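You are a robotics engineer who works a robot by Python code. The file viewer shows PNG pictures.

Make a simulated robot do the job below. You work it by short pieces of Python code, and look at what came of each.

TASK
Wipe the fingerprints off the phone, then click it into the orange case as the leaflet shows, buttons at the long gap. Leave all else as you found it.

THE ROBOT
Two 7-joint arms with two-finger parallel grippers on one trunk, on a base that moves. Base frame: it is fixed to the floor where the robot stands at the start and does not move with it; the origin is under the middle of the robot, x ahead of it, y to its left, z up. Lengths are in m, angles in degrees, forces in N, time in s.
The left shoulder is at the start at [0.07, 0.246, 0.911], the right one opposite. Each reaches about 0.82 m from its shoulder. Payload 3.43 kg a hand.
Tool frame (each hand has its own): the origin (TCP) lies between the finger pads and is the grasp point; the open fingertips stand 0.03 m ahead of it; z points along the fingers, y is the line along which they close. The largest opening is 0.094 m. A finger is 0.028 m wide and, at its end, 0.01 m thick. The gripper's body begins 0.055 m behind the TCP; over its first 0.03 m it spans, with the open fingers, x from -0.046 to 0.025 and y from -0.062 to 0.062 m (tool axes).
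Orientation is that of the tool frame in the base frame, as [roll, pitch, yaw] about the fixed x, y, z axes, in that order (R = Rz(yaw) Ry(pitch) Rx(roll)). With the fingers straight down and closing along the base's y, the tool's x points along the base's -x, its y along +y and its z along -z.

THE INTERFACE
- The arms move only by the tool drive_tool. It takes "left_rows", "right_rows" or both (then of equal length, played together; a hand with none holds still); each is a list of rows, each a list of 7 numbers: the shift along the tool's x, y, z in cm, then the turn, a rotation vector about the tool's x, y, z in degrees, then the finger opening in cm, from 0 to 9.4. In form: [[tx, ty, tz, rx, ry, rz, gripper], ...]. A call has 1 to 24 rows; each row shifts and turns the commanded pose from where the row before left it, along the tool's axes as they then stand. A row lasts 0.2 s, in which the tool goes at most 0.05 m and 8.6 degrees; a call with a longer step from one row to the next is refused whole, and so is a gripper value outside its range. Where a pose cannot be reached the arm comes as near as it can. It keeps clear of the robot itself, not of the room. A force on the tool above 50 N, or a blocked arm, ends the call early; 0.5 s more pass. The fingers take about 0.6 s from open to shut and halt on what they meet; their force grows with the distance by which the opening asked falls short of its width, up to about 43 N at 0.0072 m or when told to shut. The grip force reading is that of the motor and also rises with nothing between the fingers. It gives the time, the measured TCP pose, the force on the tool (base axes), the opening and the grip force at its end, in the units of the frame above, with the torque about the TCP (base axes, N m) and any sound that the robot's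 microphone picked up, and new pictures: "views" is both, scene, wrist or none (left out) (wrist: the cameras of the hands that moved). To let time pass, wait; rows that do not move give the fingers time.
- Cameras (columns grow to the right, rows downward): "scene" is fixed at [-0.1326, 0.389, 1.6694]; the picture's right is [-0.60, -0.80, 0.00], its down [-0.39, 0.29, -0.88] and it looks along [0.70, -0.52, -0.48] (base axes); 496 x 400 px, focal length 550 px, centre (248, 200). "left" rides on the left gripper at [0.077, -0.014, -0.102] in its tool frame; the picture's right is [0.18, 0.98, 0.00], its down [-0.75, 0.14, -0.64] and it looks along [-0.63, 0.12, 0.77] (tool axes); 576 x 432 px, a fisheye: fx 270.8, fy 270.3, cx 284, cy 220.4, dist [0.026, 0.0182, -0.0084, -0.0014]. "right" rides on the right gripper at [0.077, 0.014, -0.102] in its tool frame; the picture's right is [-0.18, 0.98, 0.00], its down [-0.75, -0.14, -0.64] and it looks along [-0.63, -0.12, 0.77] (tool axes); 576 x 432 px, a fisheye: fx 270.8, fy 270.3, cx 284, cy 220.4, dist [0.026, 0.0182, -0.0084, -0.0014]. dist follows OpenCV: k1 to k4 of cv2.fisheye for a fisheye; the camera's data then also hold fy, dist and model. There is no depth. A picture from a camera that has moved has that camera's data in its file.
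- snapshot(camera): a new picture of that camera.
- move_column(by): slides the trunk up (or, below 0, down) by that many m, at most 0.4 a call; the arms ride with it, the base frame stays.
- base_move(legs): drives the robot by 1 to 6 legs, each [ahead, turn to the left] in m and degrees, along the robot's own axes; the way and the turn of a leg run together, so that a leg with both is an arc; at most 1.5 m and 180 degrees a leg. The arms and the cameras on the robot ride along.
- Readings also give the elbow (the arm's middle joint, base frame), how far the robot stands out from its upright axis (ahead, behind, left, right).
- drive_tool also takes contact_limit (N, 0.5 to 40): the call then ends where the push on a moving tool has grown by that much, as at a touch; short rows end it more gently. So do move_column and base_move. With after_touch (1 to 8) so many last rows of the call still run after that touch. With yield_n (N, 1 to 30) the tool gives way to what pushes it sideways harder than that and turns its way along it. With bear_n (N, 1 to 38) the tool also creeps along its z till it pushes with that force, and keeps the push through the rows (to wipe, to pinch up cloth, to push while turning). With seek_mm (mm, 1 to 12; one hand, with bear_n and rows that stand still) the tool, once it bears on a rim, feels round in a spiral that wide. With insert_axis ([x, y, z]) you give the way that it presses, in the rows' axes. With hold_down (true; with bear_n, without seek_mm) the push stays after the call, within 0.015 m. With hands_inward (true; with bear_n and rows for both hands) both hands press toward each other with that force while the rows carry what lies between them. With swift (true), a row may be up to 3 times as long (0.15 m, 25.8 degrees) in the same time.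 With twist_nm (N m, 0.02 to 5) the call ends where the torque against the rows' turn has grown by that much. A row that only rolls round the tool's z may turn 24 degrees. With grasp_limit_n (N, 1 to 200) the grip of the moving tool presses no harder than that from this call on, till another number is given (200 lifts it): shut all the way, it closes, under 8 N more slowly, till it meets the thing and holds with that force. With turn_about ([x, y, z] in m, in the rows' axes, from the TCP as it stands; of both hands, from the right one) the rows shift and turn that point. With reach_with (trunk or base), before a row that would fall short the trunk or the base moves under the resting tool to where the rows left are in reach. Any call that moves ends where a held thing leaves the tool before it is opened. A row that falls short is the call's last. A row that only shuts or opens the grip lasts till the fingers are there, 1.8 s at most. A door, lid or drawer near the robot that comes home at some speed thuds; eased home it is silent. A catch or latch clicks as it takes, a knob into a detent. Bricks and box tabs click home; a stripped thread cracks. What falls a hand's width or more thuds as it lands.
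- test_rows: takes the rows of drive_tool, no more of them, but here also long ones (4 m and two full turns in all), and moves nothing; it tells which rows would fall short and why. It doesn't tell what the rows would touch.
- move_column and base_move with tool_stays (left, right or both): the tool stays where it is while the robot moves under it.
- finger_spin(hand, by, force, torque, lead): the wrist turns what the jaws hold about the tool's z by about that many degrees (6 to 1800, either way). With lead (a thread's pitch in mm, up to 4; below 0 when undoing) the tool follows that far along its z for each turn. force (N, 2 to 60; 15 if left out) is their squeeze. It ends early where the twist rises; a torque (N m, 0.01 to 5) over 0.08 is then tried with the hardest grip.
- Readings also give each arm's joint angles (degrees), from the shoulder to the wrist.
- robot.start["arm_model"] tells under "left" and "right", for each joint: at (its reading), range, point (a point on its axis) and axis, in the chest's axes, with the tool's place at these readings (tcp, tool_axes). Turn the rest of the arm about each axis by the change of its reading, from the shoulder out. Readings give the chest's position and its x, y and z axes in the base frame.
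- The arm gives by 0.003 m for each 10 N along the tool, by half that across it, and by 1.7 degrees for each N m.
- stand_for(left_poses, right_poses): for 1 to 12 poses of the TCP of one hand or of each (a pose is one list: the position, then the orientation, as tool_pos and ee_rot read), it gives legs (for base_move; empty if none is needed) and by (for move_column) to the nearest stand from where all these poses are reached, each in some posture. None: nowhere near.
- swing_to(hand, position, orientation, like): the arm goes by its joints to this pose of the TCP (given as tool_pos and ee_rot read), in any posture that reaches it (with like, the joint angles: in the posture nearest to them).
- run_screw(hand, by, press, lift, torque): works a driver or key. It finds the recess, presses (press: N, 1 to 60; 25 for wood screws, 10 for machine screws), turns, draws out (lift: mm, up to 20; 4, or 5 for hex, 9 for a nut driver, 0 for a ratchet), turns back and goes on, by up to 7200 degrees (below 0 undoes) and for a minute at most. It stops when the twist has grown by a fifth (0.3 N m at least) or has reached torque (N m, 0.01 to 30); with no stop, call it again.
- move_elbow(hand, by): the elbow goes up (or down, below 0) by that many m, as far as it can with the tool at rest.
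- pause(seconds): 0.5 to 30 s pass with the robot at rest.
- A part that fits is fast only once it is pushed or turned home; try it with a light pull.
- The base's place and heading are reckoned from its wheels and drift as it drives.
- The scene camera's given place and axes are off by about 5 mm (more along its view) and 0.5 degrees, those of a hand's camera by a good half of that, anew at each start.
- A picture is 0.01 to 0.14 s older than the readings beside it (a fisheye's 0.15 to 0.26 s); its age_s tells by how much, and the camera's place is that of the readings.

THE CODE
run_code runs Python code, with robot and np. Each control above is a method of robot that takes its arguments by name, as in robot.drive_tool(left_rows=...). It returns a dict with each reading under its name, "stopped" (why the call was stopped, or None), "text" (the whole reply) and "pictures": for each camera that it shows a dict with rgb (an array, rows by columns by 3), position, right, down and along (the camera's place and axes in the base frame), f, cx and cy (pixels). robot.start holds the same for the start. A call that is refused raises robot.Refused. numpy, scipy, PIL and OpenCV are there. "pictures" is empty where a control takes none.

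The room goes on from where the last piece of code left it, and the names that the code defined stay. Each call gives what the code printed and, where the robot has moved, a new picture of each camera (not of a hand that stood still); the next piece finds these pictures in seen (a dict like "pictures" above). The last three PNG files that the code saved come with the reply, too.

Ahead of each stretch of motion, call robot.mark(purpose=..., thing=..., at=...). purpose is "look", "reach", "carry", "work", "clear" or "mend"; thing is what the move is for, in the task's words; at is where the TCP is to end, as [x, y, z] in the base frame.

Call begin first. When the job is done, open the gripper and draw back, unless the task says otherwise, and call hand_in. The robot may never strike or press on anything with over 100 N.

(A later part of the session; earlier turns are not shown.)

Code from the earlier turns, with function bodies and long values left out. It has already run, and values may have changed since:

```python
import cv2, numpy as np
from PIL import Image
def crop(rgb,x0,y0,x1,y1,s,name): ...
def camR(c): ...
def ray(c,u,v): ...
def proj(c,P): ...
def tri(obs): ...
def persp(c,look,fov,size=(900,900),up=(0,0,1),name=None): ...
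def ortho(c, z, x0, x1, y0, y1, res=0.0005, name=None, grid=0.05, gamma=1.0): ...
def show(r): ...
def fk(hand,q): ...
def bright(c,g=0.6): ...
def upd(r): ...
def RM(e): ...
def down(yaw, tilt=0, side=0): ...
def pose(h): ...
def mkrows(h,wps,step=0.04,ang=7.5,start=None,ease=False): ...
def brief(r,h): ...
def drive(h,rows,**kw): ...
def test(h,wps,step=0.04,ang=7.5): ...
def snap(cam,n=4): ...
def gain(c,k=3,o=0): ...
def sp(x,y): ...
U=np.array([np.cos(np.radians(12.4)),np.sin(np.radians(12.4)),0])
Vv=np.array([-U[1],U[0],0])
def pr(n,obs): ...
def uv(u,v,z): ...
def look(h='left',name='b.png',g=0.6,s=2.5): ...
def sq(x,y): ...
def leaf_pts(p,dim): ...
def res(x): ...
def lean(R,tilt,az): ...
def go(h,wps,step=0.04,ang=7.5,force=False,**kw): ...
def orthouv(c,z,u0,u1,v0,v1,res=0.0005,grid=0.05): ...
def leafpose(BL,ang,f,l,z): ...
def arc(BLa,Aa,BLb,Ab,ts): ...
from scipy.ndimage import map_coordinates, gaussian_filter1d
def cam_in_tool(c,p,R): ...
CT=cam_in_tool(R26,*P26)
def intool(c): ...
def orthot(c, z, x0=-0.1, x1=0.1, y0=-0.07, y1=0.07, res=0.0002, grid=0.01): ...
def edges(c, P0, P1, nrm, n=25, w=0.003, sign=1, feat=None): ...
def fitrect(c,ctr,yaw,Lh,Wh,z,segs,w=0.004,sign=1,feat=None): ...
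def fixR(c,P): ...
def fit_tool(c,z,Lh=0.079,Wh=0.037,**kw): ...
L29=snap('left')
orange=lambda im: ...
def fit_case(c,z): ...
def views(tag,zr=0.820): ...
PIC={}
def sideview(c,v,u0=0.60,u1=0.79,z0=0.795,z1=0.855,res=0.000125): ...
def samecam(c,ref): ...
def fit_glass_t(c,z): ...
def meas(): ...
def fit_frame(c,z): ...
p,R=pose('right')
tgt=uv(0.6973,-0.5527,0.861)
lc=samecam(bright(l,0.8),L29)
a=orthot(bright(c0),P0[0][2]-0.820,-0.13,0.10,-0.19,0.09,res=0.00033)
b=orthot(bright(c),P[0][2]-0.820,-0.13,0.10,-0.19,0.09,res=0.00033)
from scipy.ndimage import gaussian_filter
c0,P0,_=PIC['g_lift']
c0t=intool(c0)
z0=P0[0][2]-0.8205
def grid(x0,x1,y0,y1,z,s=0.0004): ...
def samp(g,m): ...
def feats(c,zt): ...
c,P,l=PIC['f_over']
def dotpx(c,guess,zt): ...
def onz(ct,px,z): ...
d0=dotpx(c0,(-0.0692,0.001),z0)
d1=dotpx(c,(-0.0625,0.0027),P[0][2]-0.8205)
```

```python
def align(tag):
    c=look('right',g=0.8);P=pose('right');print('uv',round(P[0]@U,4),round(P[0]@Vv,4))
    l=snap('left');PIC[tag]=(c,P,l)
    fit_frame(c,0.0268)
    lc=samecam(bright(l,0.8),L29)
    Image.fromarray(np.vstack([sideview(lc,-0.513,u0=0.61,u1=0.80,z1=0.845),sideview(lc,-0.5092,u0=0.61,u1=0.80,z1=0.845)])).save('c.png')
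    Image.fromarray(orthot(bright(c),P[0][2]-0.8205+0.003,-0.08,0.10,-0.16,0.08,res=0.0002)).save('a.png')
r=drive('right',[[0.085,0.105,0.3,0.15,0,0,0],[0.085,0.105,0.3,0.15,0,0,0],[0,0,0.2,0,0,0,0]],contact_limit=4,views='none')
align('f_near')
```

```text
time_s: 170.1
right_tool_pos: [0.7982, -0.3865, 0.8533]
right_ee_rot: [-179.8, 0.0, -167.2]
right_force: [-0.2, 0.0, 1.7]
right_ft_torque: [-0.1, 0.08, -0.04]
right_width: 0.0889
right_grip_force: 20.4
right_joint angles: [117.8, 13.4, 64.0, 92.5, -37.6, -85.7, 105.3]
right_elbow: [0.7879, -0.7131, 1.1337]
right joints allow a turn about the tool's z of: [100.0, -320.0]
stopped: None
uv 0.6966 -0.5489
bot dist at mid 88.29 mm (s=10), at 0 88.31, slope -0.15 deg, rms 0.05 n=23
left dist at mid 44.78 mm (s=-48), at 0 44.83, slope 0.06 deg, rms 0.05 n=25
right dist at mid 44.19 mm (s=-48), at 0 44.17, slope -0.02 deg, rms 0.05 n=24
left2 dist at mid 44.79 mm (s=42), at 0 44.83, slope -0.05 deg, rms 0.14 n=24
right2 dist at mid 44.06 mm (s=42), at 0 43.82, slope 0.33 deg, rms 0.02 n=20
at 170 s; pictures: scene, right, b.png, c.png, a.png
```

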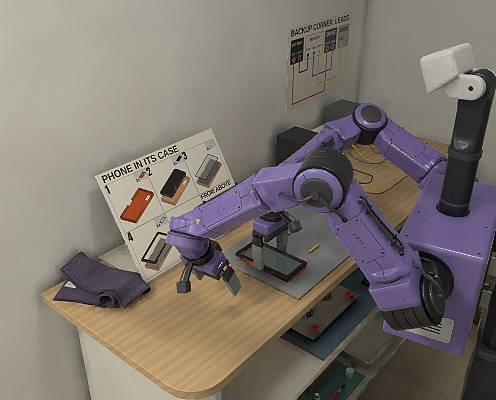

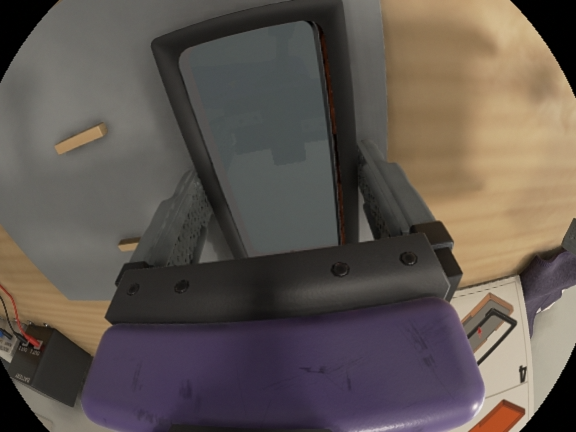

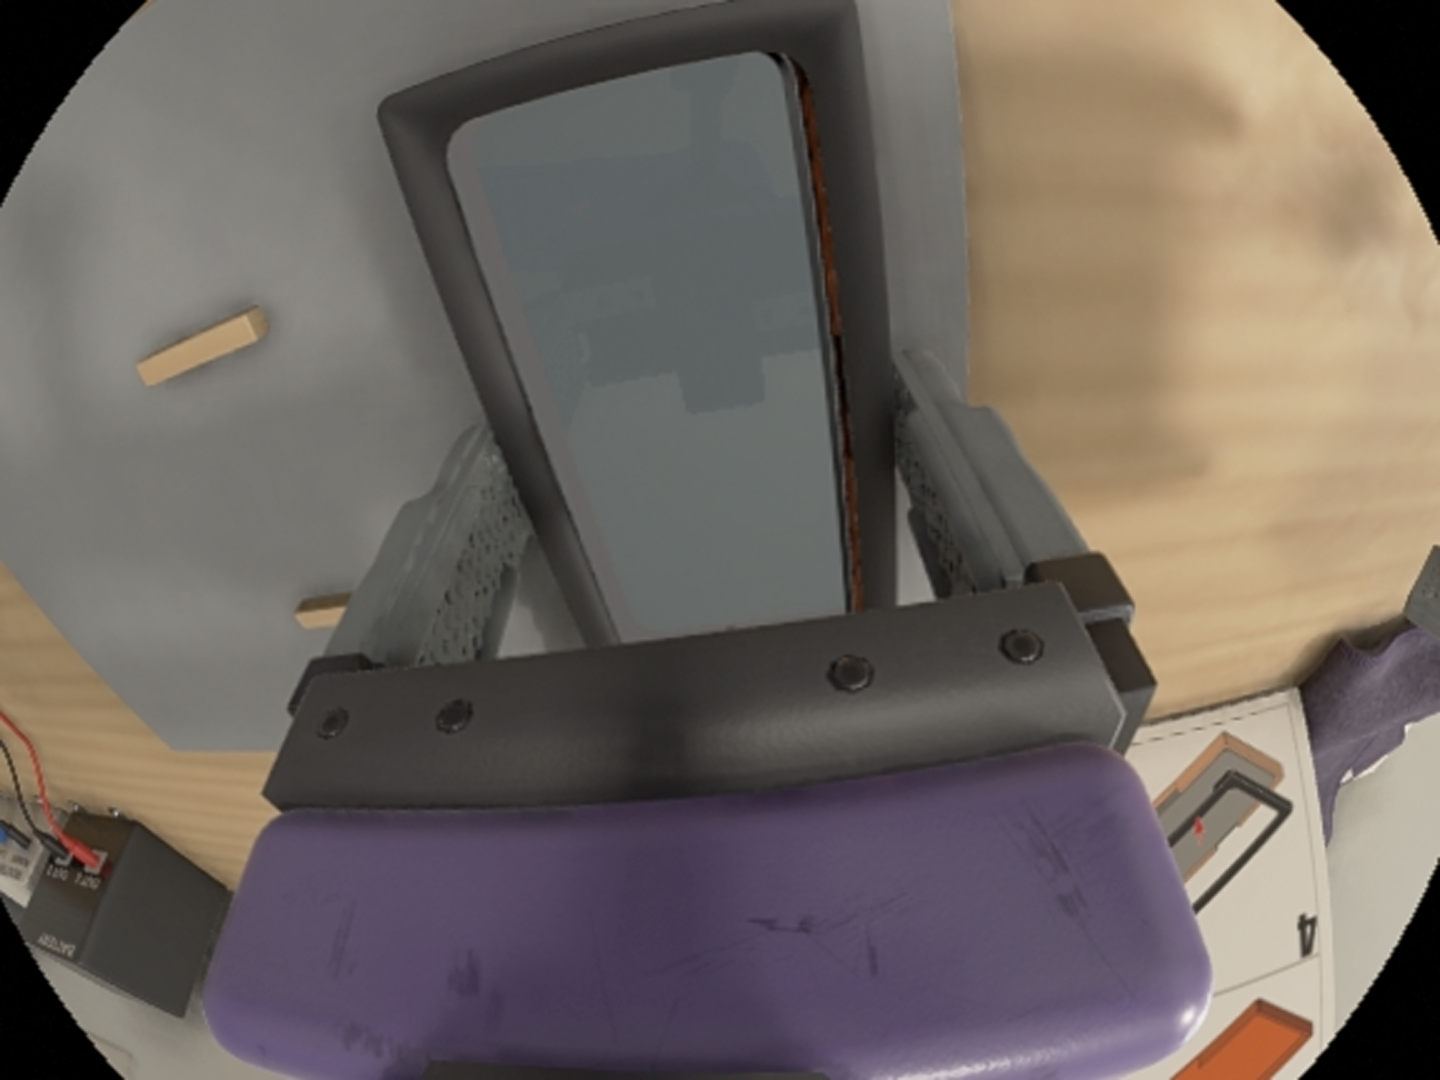

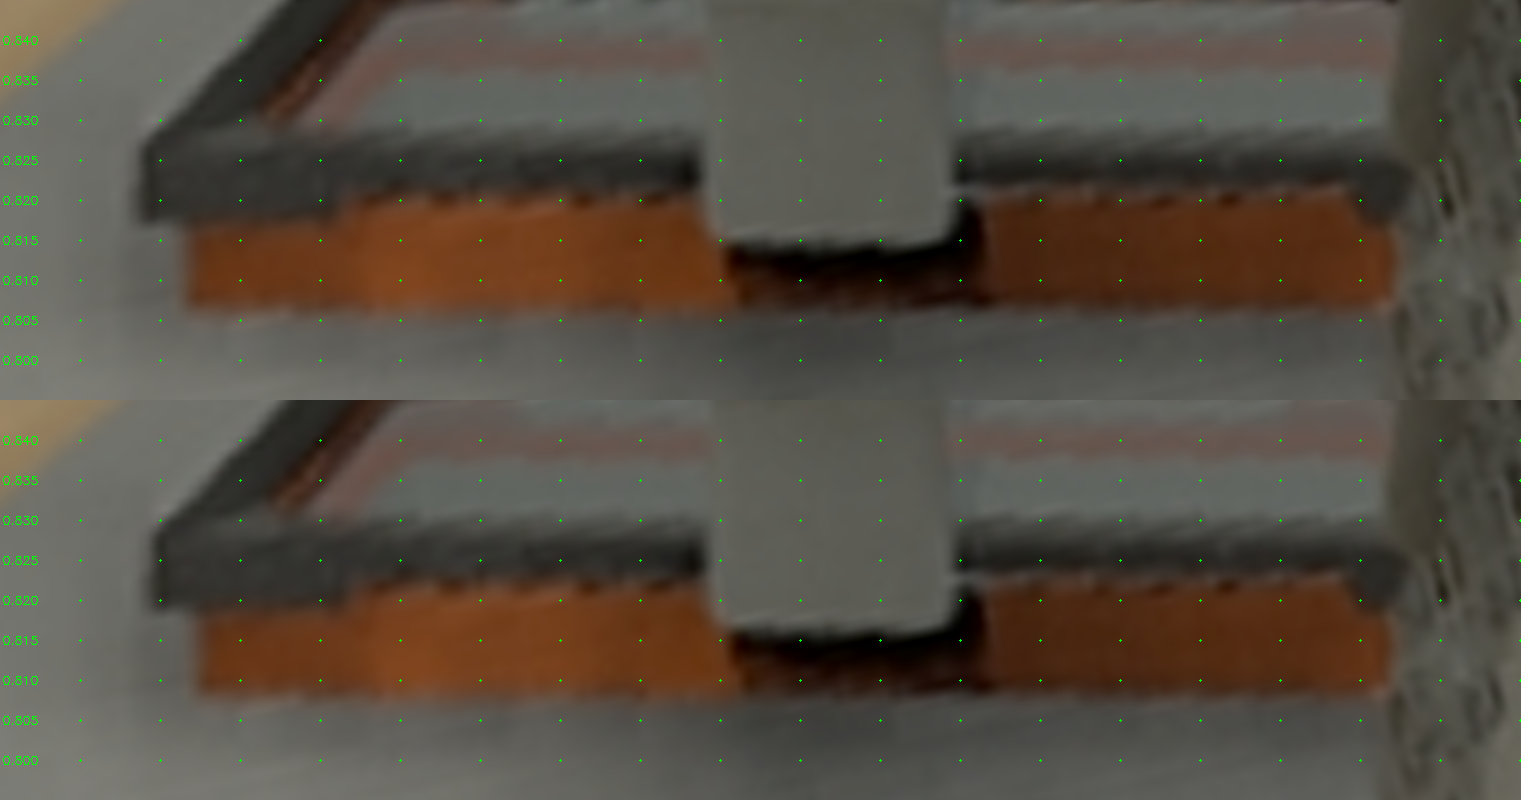

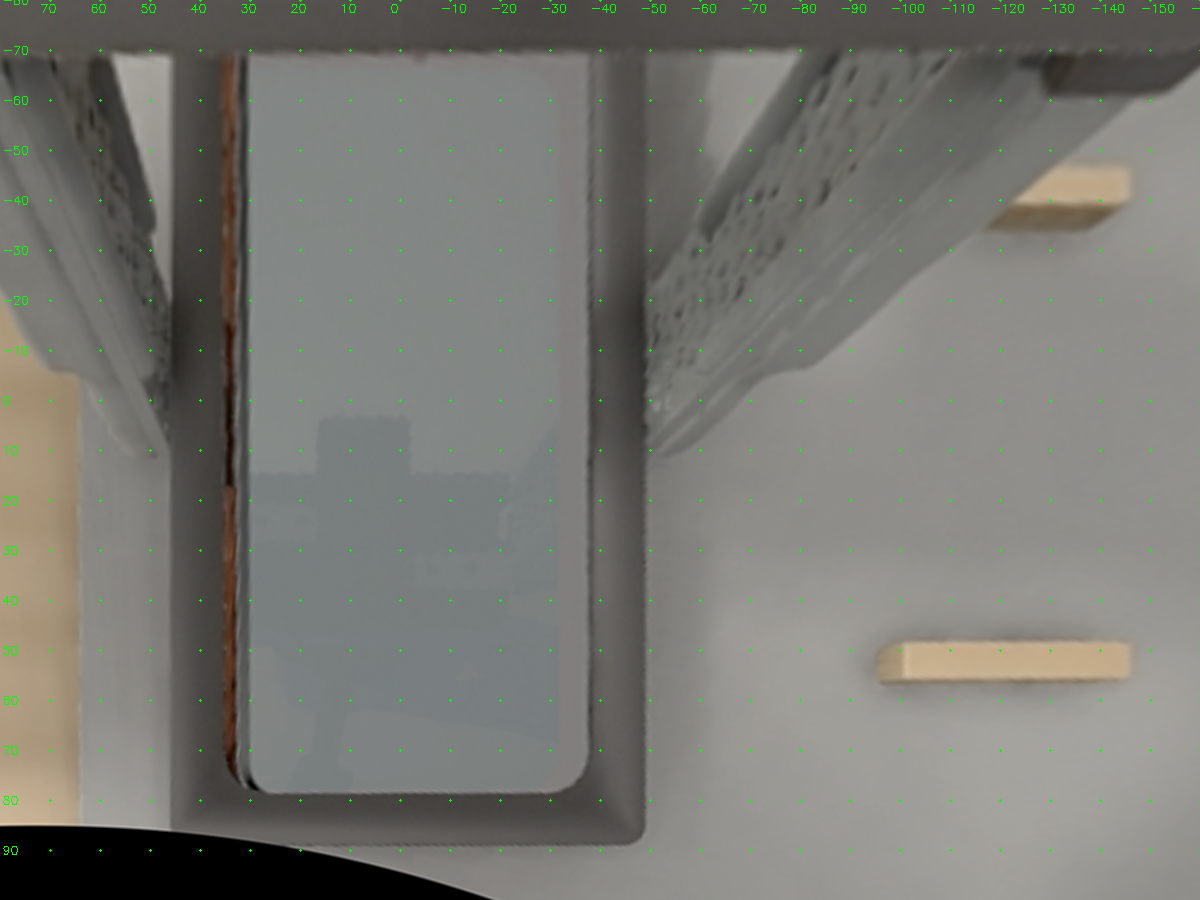

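```python
def feats2(c,zt,y=0.036):
    ct=intool(c);o={}
    E=edges(ct,(-0.055,y-0.0015,zt),(0.065,y-0.0015,zt),(0,-1,0),n=60,w=0.002,sign=1,feat=lambda i:i[...,2]);k=np.polyfit(E[:,0],E[:,1],1);o['gl_y0']=k[1];o['gl_slope']=np.degrees(k[0])/1e3
    yw=k[1]+0.0039
    E=edges(ct,(0.017,yw-0.0004,zt),(0.017,yw+0.0004,zt),(1,0,0),n=5,w=0.004,sign=1,feat=lambda i:i[...,0]);o['end_x']=np.median(E[:,0])
    zs=zt+0.008
    E=edges(ct,(0.0535,-0.115,zs),(0.0535,-0.14,zs),(-1,0,0),n=15,w=0.004,sign=1,feat=lambda i:i[...,0]);o['stick_x']=np.median(E[:,0])
    xs=o['stick_x']-0.004
    E=edges(ct,(xs-0.001,-0.153,zs),(xs+0.001,-0.153,zs),(0,1,0),n=5,w=0.008,sign=1,feat=lambda i:i[...,0]);o['stick_y']=np.median(E[:,1])
    zm=zt+0.0135
    E=edges(ct,(0.02,0.070,zm),(0.07,0.070,zm),(0,1,0),n=25,w=0.007,sign=1,feat=orange);o['mat_y']=np.median(E[:,1]);o['span']=o['mat_y']-o['stick_y']
    return {k:round(float(v)*1e3,2) for k,v in o.items()}
print('ref',feats2(c0,z0))
c,P,l=PIC['f_near']
print('near',feats2(c,P[0][2]-0.8205,0.032))
cn=snap('right');print(cn['age_s'],'fresh',feats2(cn,P[0][2]-0.8205,0.032))
print(np.abs(cn['rgbf']-c['rgbf']).mean())
print(list(PIC))
```

```text
ref {'gl_y0': 34.96, 'gl_slope': -0.17, 'end_x': 16.7, 'stick_x': 53.0, 'stick_y': -149.6, 'mat_y': 72.75, 'span': 222.35}
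near {'gl_y0': 30.12, 'gl_slope': 0.05, 'end_x': 18.5, 'stick_x': 54.9, 'stick_y': -151.85, 'mat_y': 67.8, 'span': 219.65}
0.243 fresh {'gl_y0': 30.12, 'gl_slope': 0.05, 'end_x': 18.5, 'stick_x': 54.9, 'stick_y': -151.85, 'mat_y': 67.8, 'span': 219.65}
4.3210635
[32, 33, 34, 35, 36, 40, 41, 42, 43, 44, 45, 46, 47, 48, 49, 'g_lift', 'f_hover', 'f_low', 'f_hover2', 'f_low2', 'f_grip', 'f_over', 'f_near']
at 170 s; pictures: none, as the robot has not moved
```

```python
r=drive('right',[[0,-0.05,-0.15,0,0,0,0],[0,-0.18,0,-0.1,0,0,0],[0,-0.16,0,0,0,0,0],[0,0,0,0,0,0,0],[0,0,0,0,0,0,0]],views='none')
align('f_near2')
c,P,l=PIC['f_near2']
print('near',feats2(c,P[0][2]-0.8205,0.0345))
```

```text
time_s: 171.2
right_tool_pos: [0.7998, -0.3911, 0.8547]
right_ee_rot: [-179.8, 0.1, -167.2]
right_force: [-0.4, -0.2, 0.0]
right_mean force: [0.08, -0.16, -0.22]
right_ft_torque: [0.01, 0.01, 0.0]
right_width: 0.0889
right_grip_force: 20.8
right_joint angles: [118.3, 14.1, 63.8, 93.4, -37.6, -85.5, 105.2]
right_elbow: [0.7885, -0.7137, 1.134]
right joints allow a turn about the tool's z of: [110.0, -320.0]
stopped: None
uv 0.6972 -0.5537
bot dist at mid 88.30 mm (s=10), at 0 88.32, slope -0.15 deg, rms 0.03 n=20
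left dist at mid 44.77 mm (s=-48), at 0 44.81, slope 0.04 deg, rms 0.03 n=24
right dist at mid 44.17 mm (s=-48), at 0 44.17, slope -0.00 deg, rms 0.05 n=24
left2 dist at mid 44.79 mm (s=42), at 0 44.75, slope 0.05 deg, rms 0.14 n=25
right2 dist at mid 44.06 mm (s=42), at 0 43.82, slope 0.33 deg, rms 0.02 n=21
near {'gl_y0': 33.95, 'gl_slope': -0.08, 'end_x': 16.1, 'stick_x': 54.55, 'stick_y': -149.1, 'mat_y': 71.9, 'span': 221.0}
at 171 s; pictures: scene, right, b.png, c.png, a.png
```

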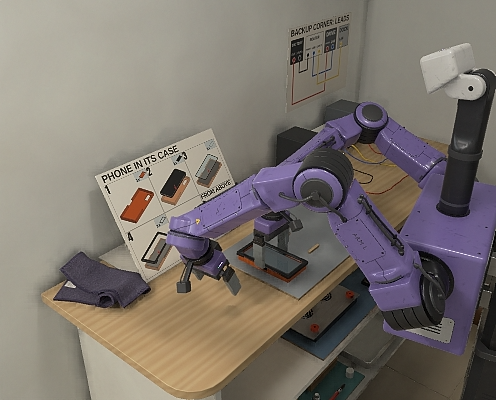

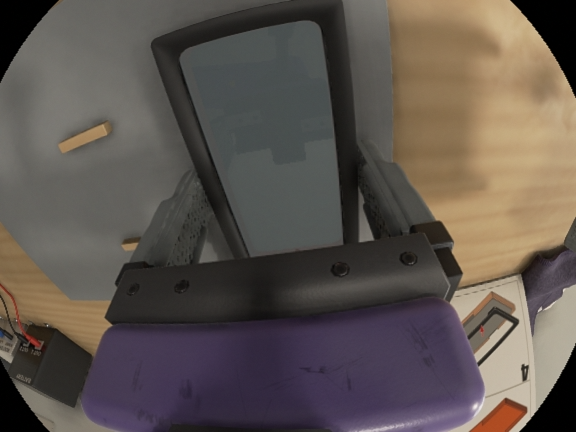

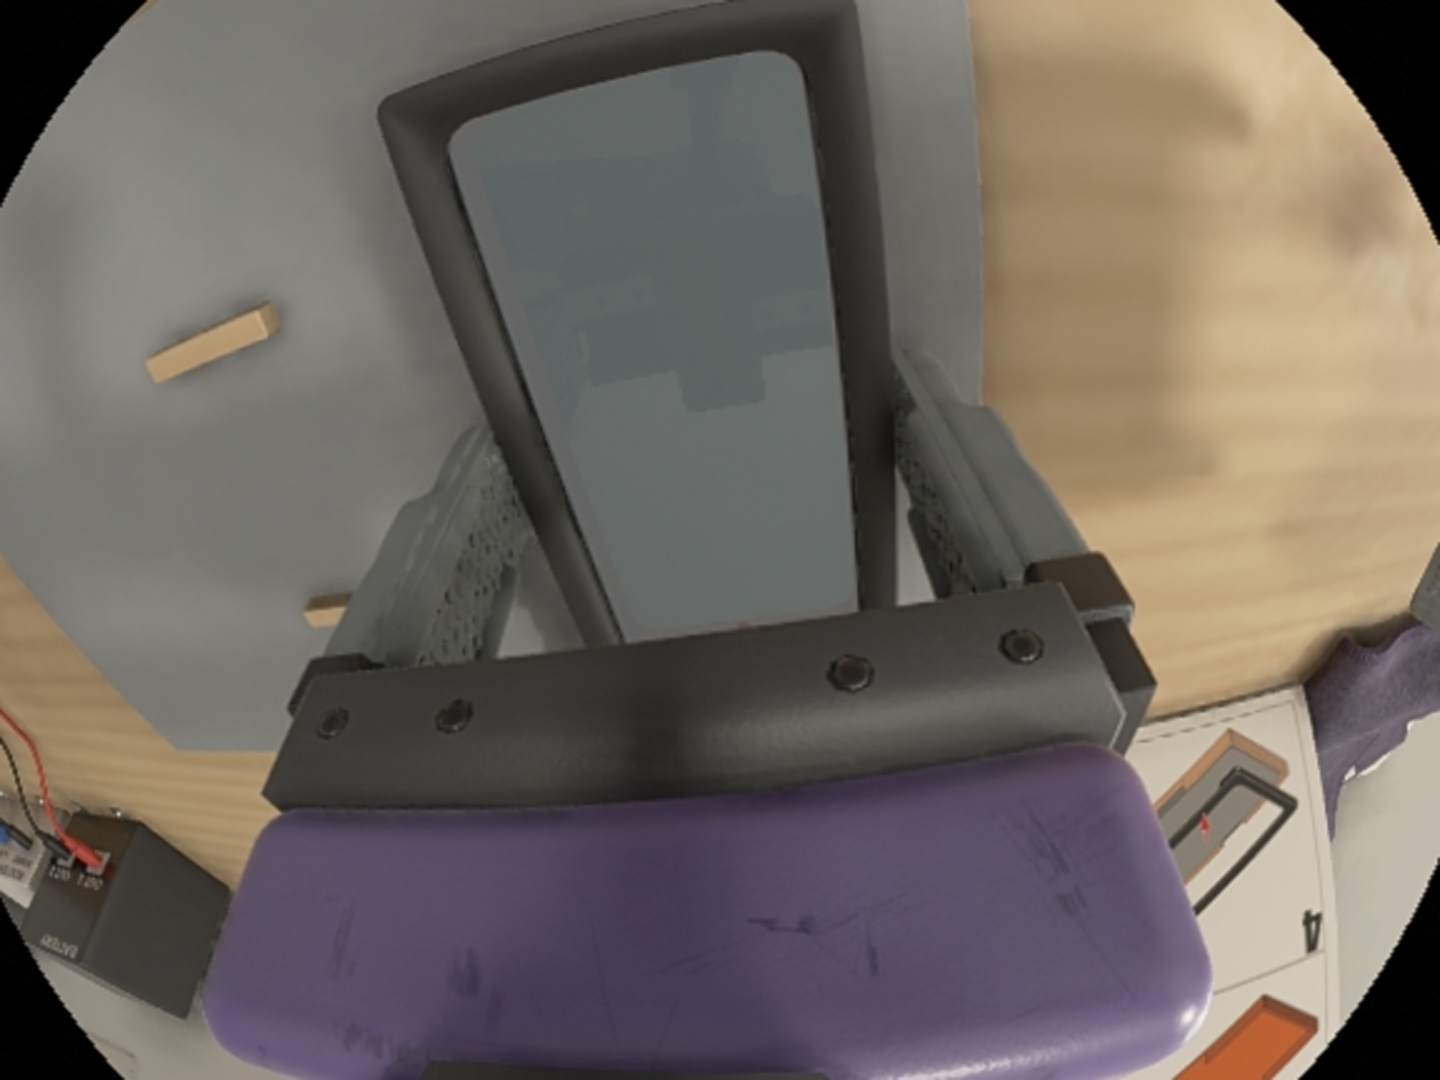

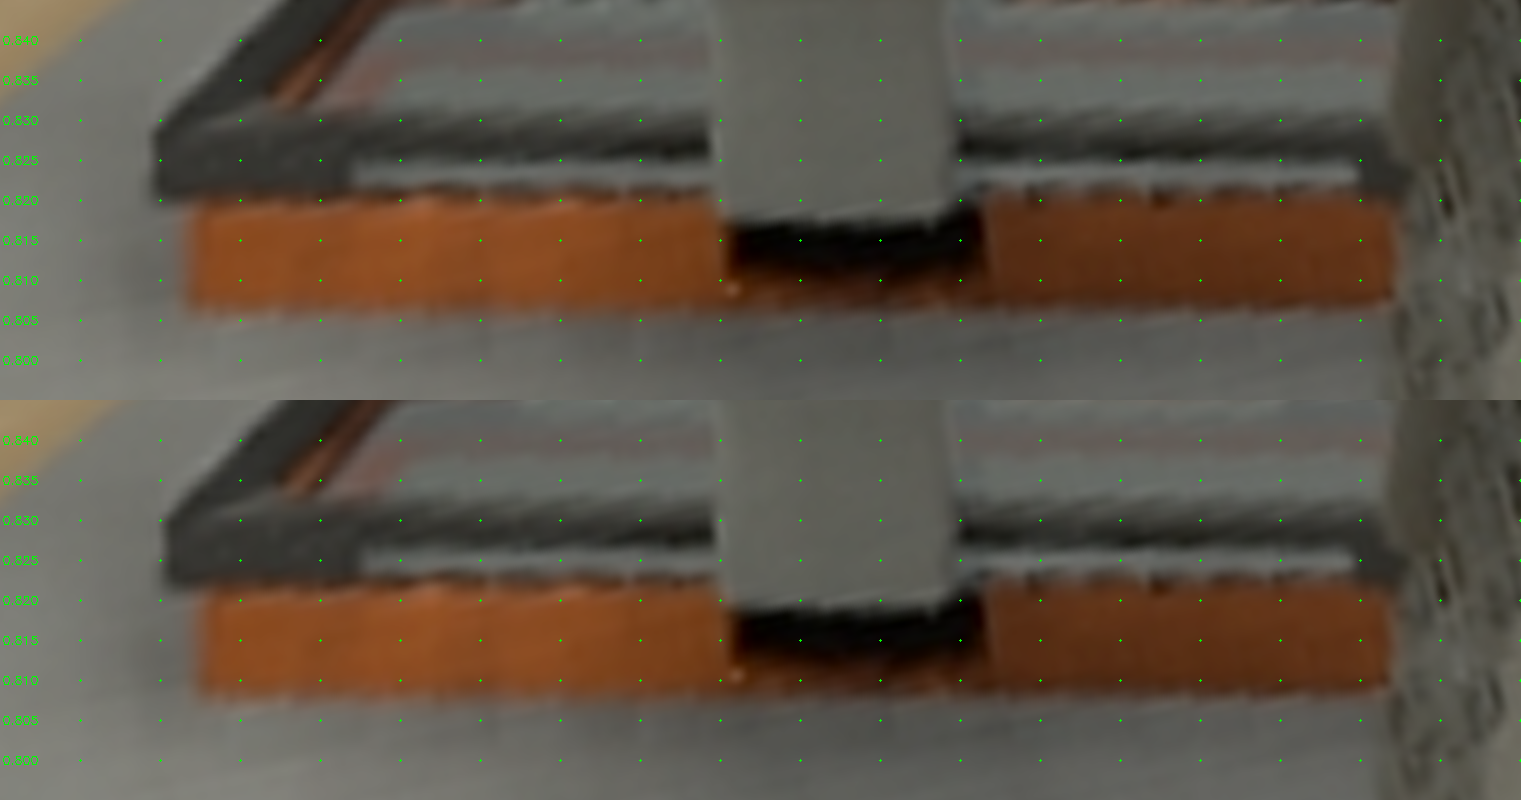

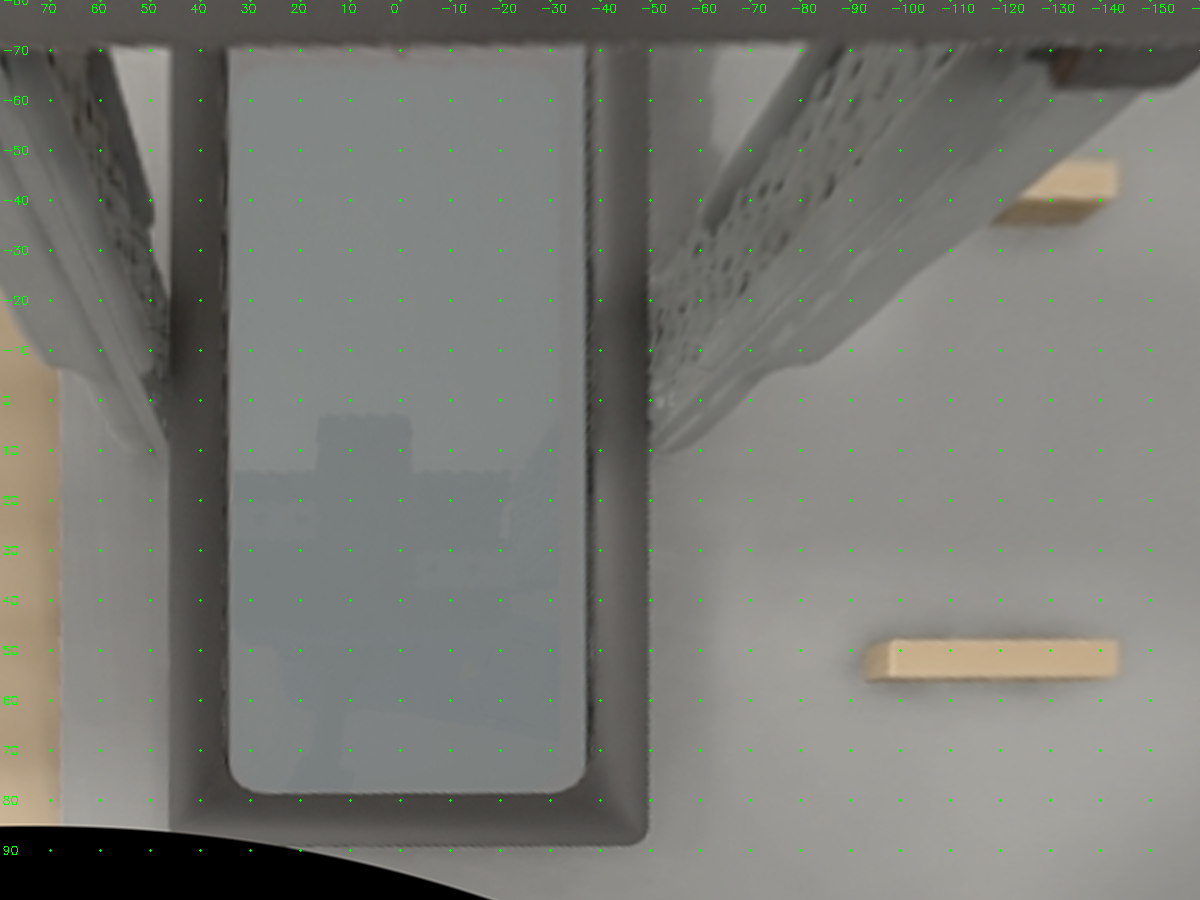

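```python
robot.mark(purpose='work',thing='case frame (press it onto the orange case)',at=[0.7998,-0.3911,0.848])
r=drive('right',[[0,0,0.1,0,0,0,0]]*10+[[0,0,0,0,0,0,0]]*2,contact_limit=6,after_touch=2,views='none')
print([x for x in r['text'].split('\n') if 'sound' in x or 'heard' in x or 'click' in x])
align('f_touch')
c,P,l=PIC['f_touch']
print('near',feats2(c,P[0][2]-0.8205,0.0345))
```

```text
time_s: 174.1
right_tool_pos: [0.7984, -0.3902, 0.8487]
right_ee_rot: [179.9, 0.1, -167.3]
right_force: [0.1, 0.4, 1.0]
right_mean force: [1.48, 1.33, 5.41]
right_ft_torque: [-0.02, 0.02, 0.0]
right_width: 0.0889
right_grip_force: 20.3
right_joint angles: [116.9, 14.6, 64.3, 93.6, -39.1, -85.3, 105.6]
right_elbow: [0.795, -0.7144, 1.1293]
right joints allow a turn about the tool's z of: [110.0, -320.0]
heard: snap
stopped in row 12 (right hand): the force on the tool changed by as much as was asked; the commanded pose now lies on the row's line, as far along as the tool got
stopped: stopped in row 12 (right hand): the force on the tool changed by as much as was asked; the commanded pose now lies on the row's line, as far along as the tool got
['heard: snap']
uv 0.696 -0.5525
bot dist at mid 88.30 mm (s=10), at 0 88.32, slope -0.12 deg, rms 0.05 n=24
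left dist at mid 44.81 mm (s=-48), at 0 44.86, slope 0.07 deg, rms 0.03 n=22
right dist at mid 44.18 mm (s=-48), at 0 44.15, slope -0.03 deg, rms 0.04 n=23
left2 dist at mid 44.84 mm (s=42), at 0 44.87, slope -0.05 deg, rms 0.13 n=22
right2 dist at mid 44.05 mm (s=42), at 0 43.91, slope 0.19 deg, rms 0.03 n=25
near {'gl_y0': 34.24, 'gl_slope': -0.02, 'end_x': 15.3, 'stick_x': 54.15, 'stick_y': -149.4, 'mat_y': 72.1, 'span': 221.5}
at 174 s; pictures: scene, right, b.png, c.png, a.png
```

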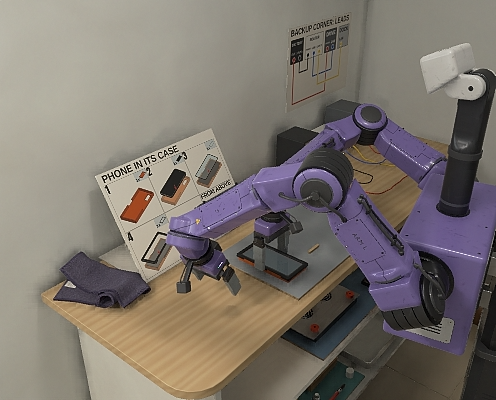

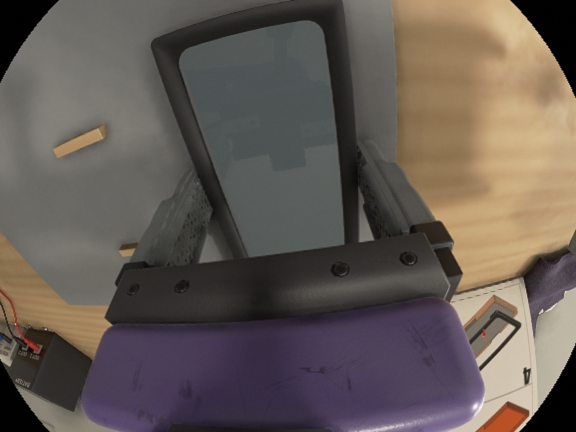

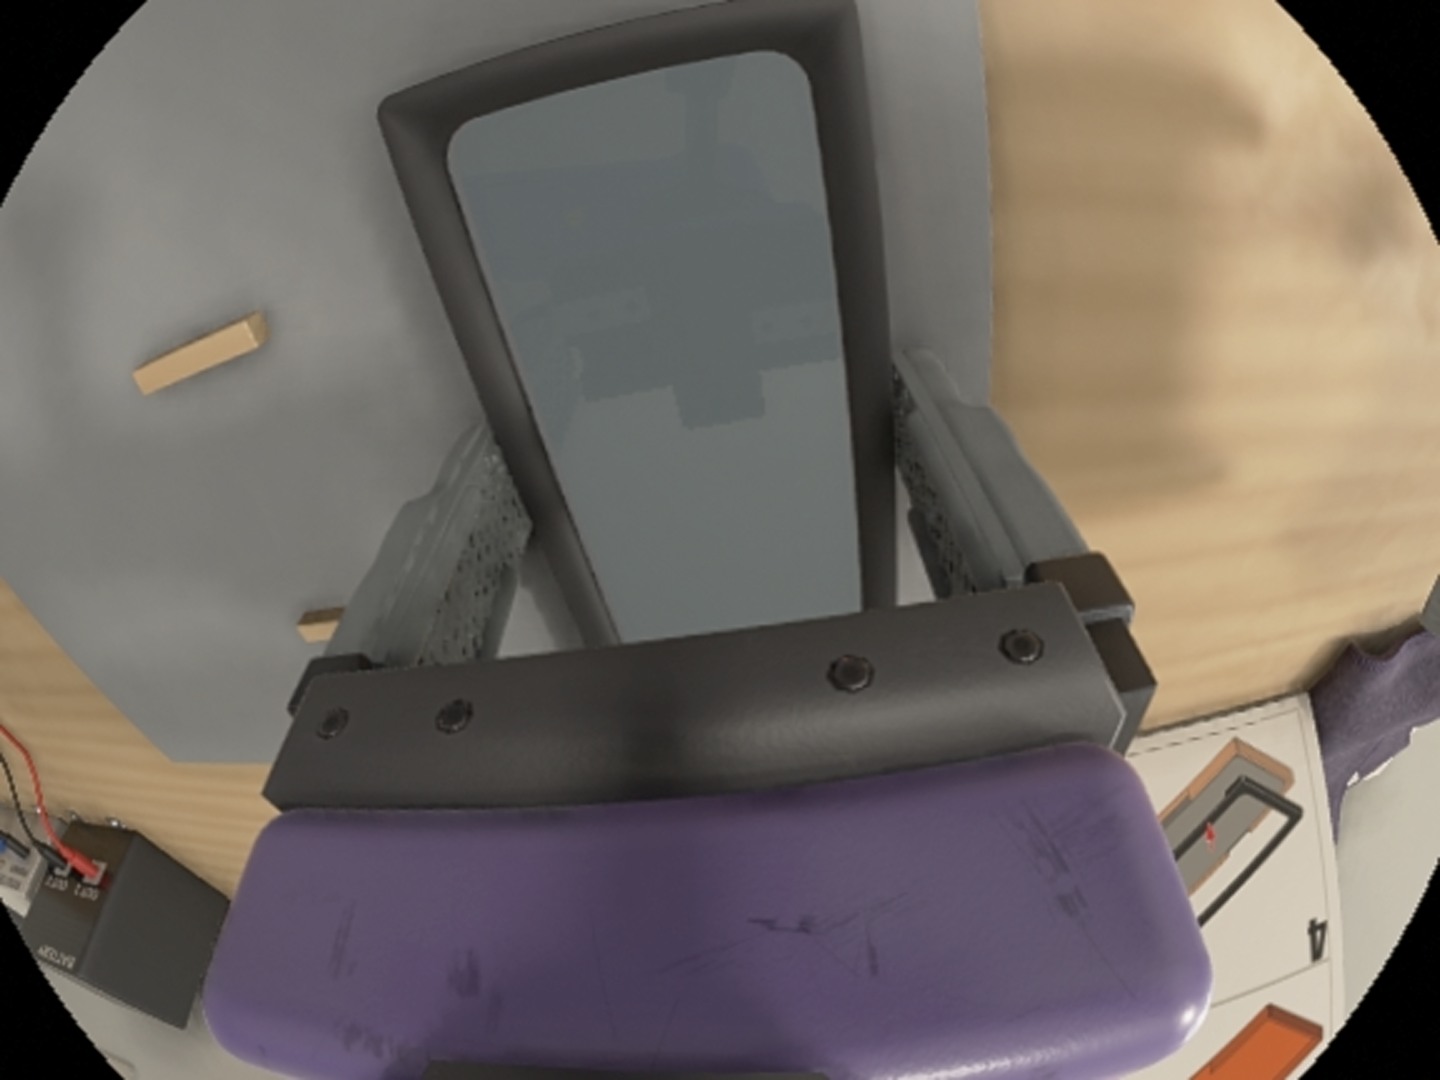

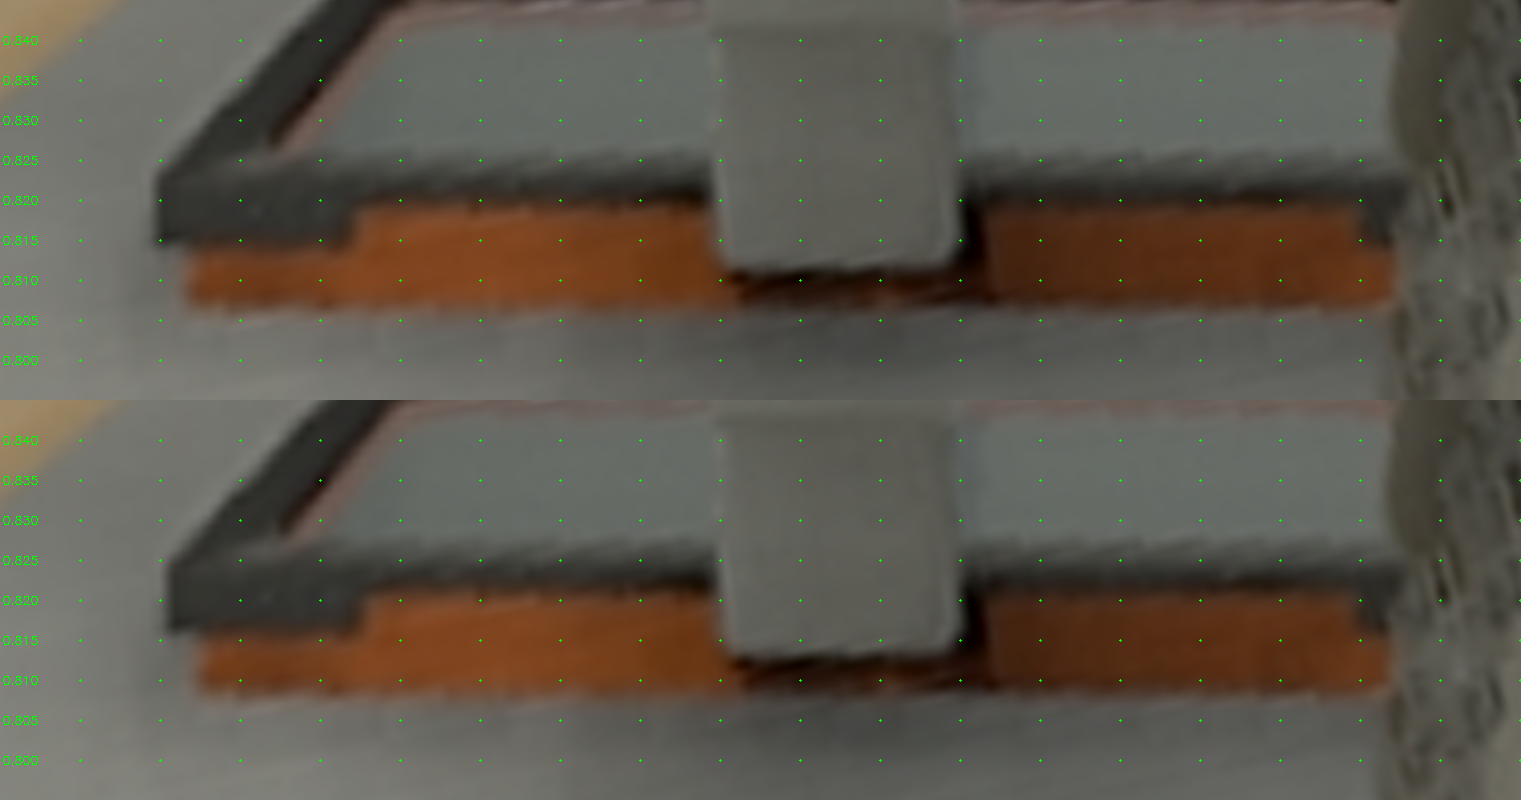

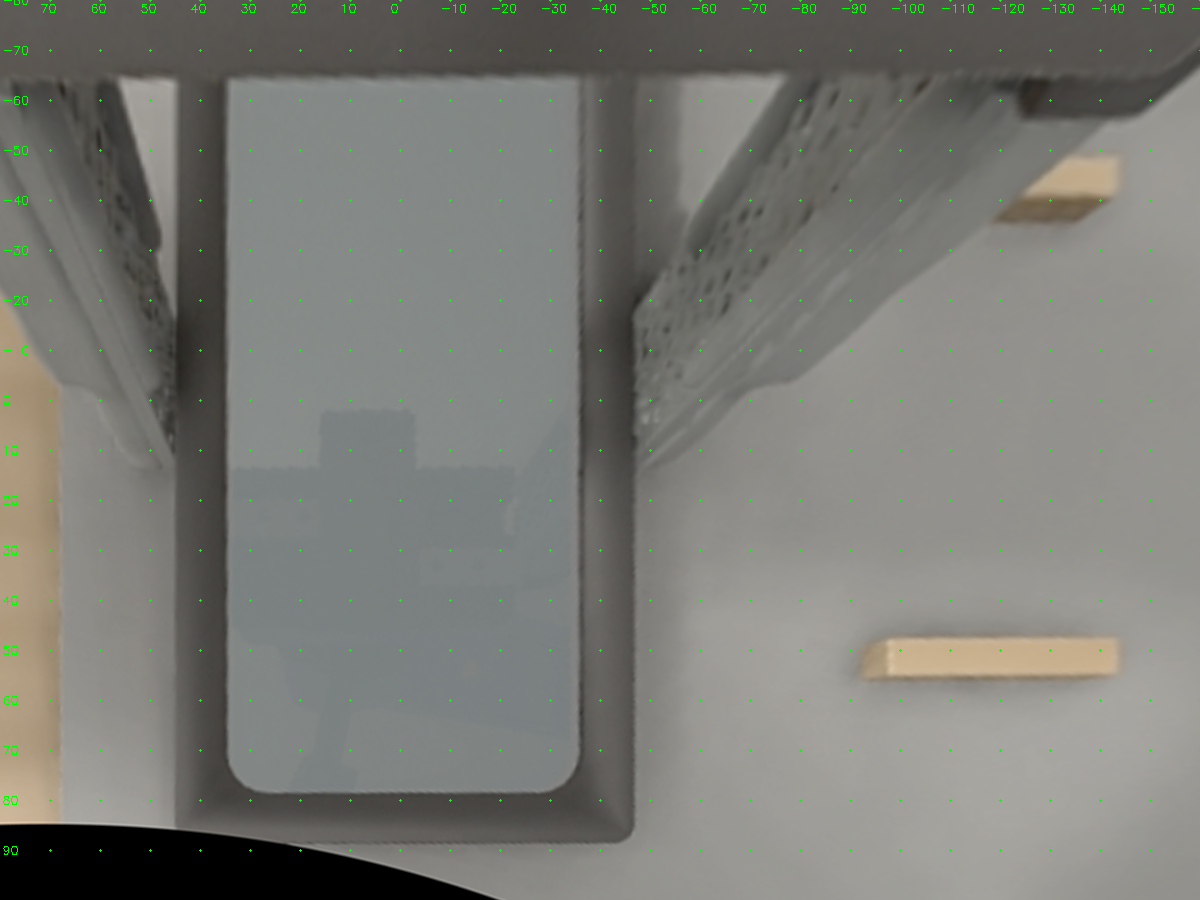

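```python
robot.mark(purpose='work',thing='case frame (press it home)',at=[0.7984,-0.3902,0.848])
r=drive('right',[[0,0,0,0,0,0,0]]*7,bear_n=25,views='none')
align('f_press')
```

```text
time_s: 175.6
right_tool_pos: [0.7982, -0.3901, 0.8484]
right_ee_rot: [179.9, 0.4, -167.3]
right_force: [1.3, -1.0, 23.6]
right_mean force: [1.04, -1.13, 19.26]
right_ft_torque: [-0.17, 0.02, 0.0]
right_width: 0.0889
right_grip_force: 21.3
right_joint angles: [117.0, 14.3, 64.0, 93.4, -39.3, -84.9, 105.4]
right_elbow: [0.7914, -0.7128, 1.1299]
right joints allow a turn about the tool's z of: [110.0, -320.0]
stopped: None
uv 0.6958 -0.5524
bot dist at mid 88.34 mm (s=10), at 0 88.36, slope -0.15 deg, rms 0.06 n=25
left dist at mid 44.99 mm (s=-48), at 0 44.85, slope -0.17 deg, rms 0.05 n=25
right dist at mid 44.25 mm (s=-48), at 0 44.09, slope -0.20 deg, rms 0.05 n=23
left2 dist at mid 44.73 mm (s=42), at 0 44.98, slope -0.34 deg, rms 0.12 n=23
right2 dist at mid 43.96 mm (s=42), at 0 43.73, slope 0.31 deg, rms 0.04 n=25
at 176 s; pictures: scene, b.png, c.png, a.png
```

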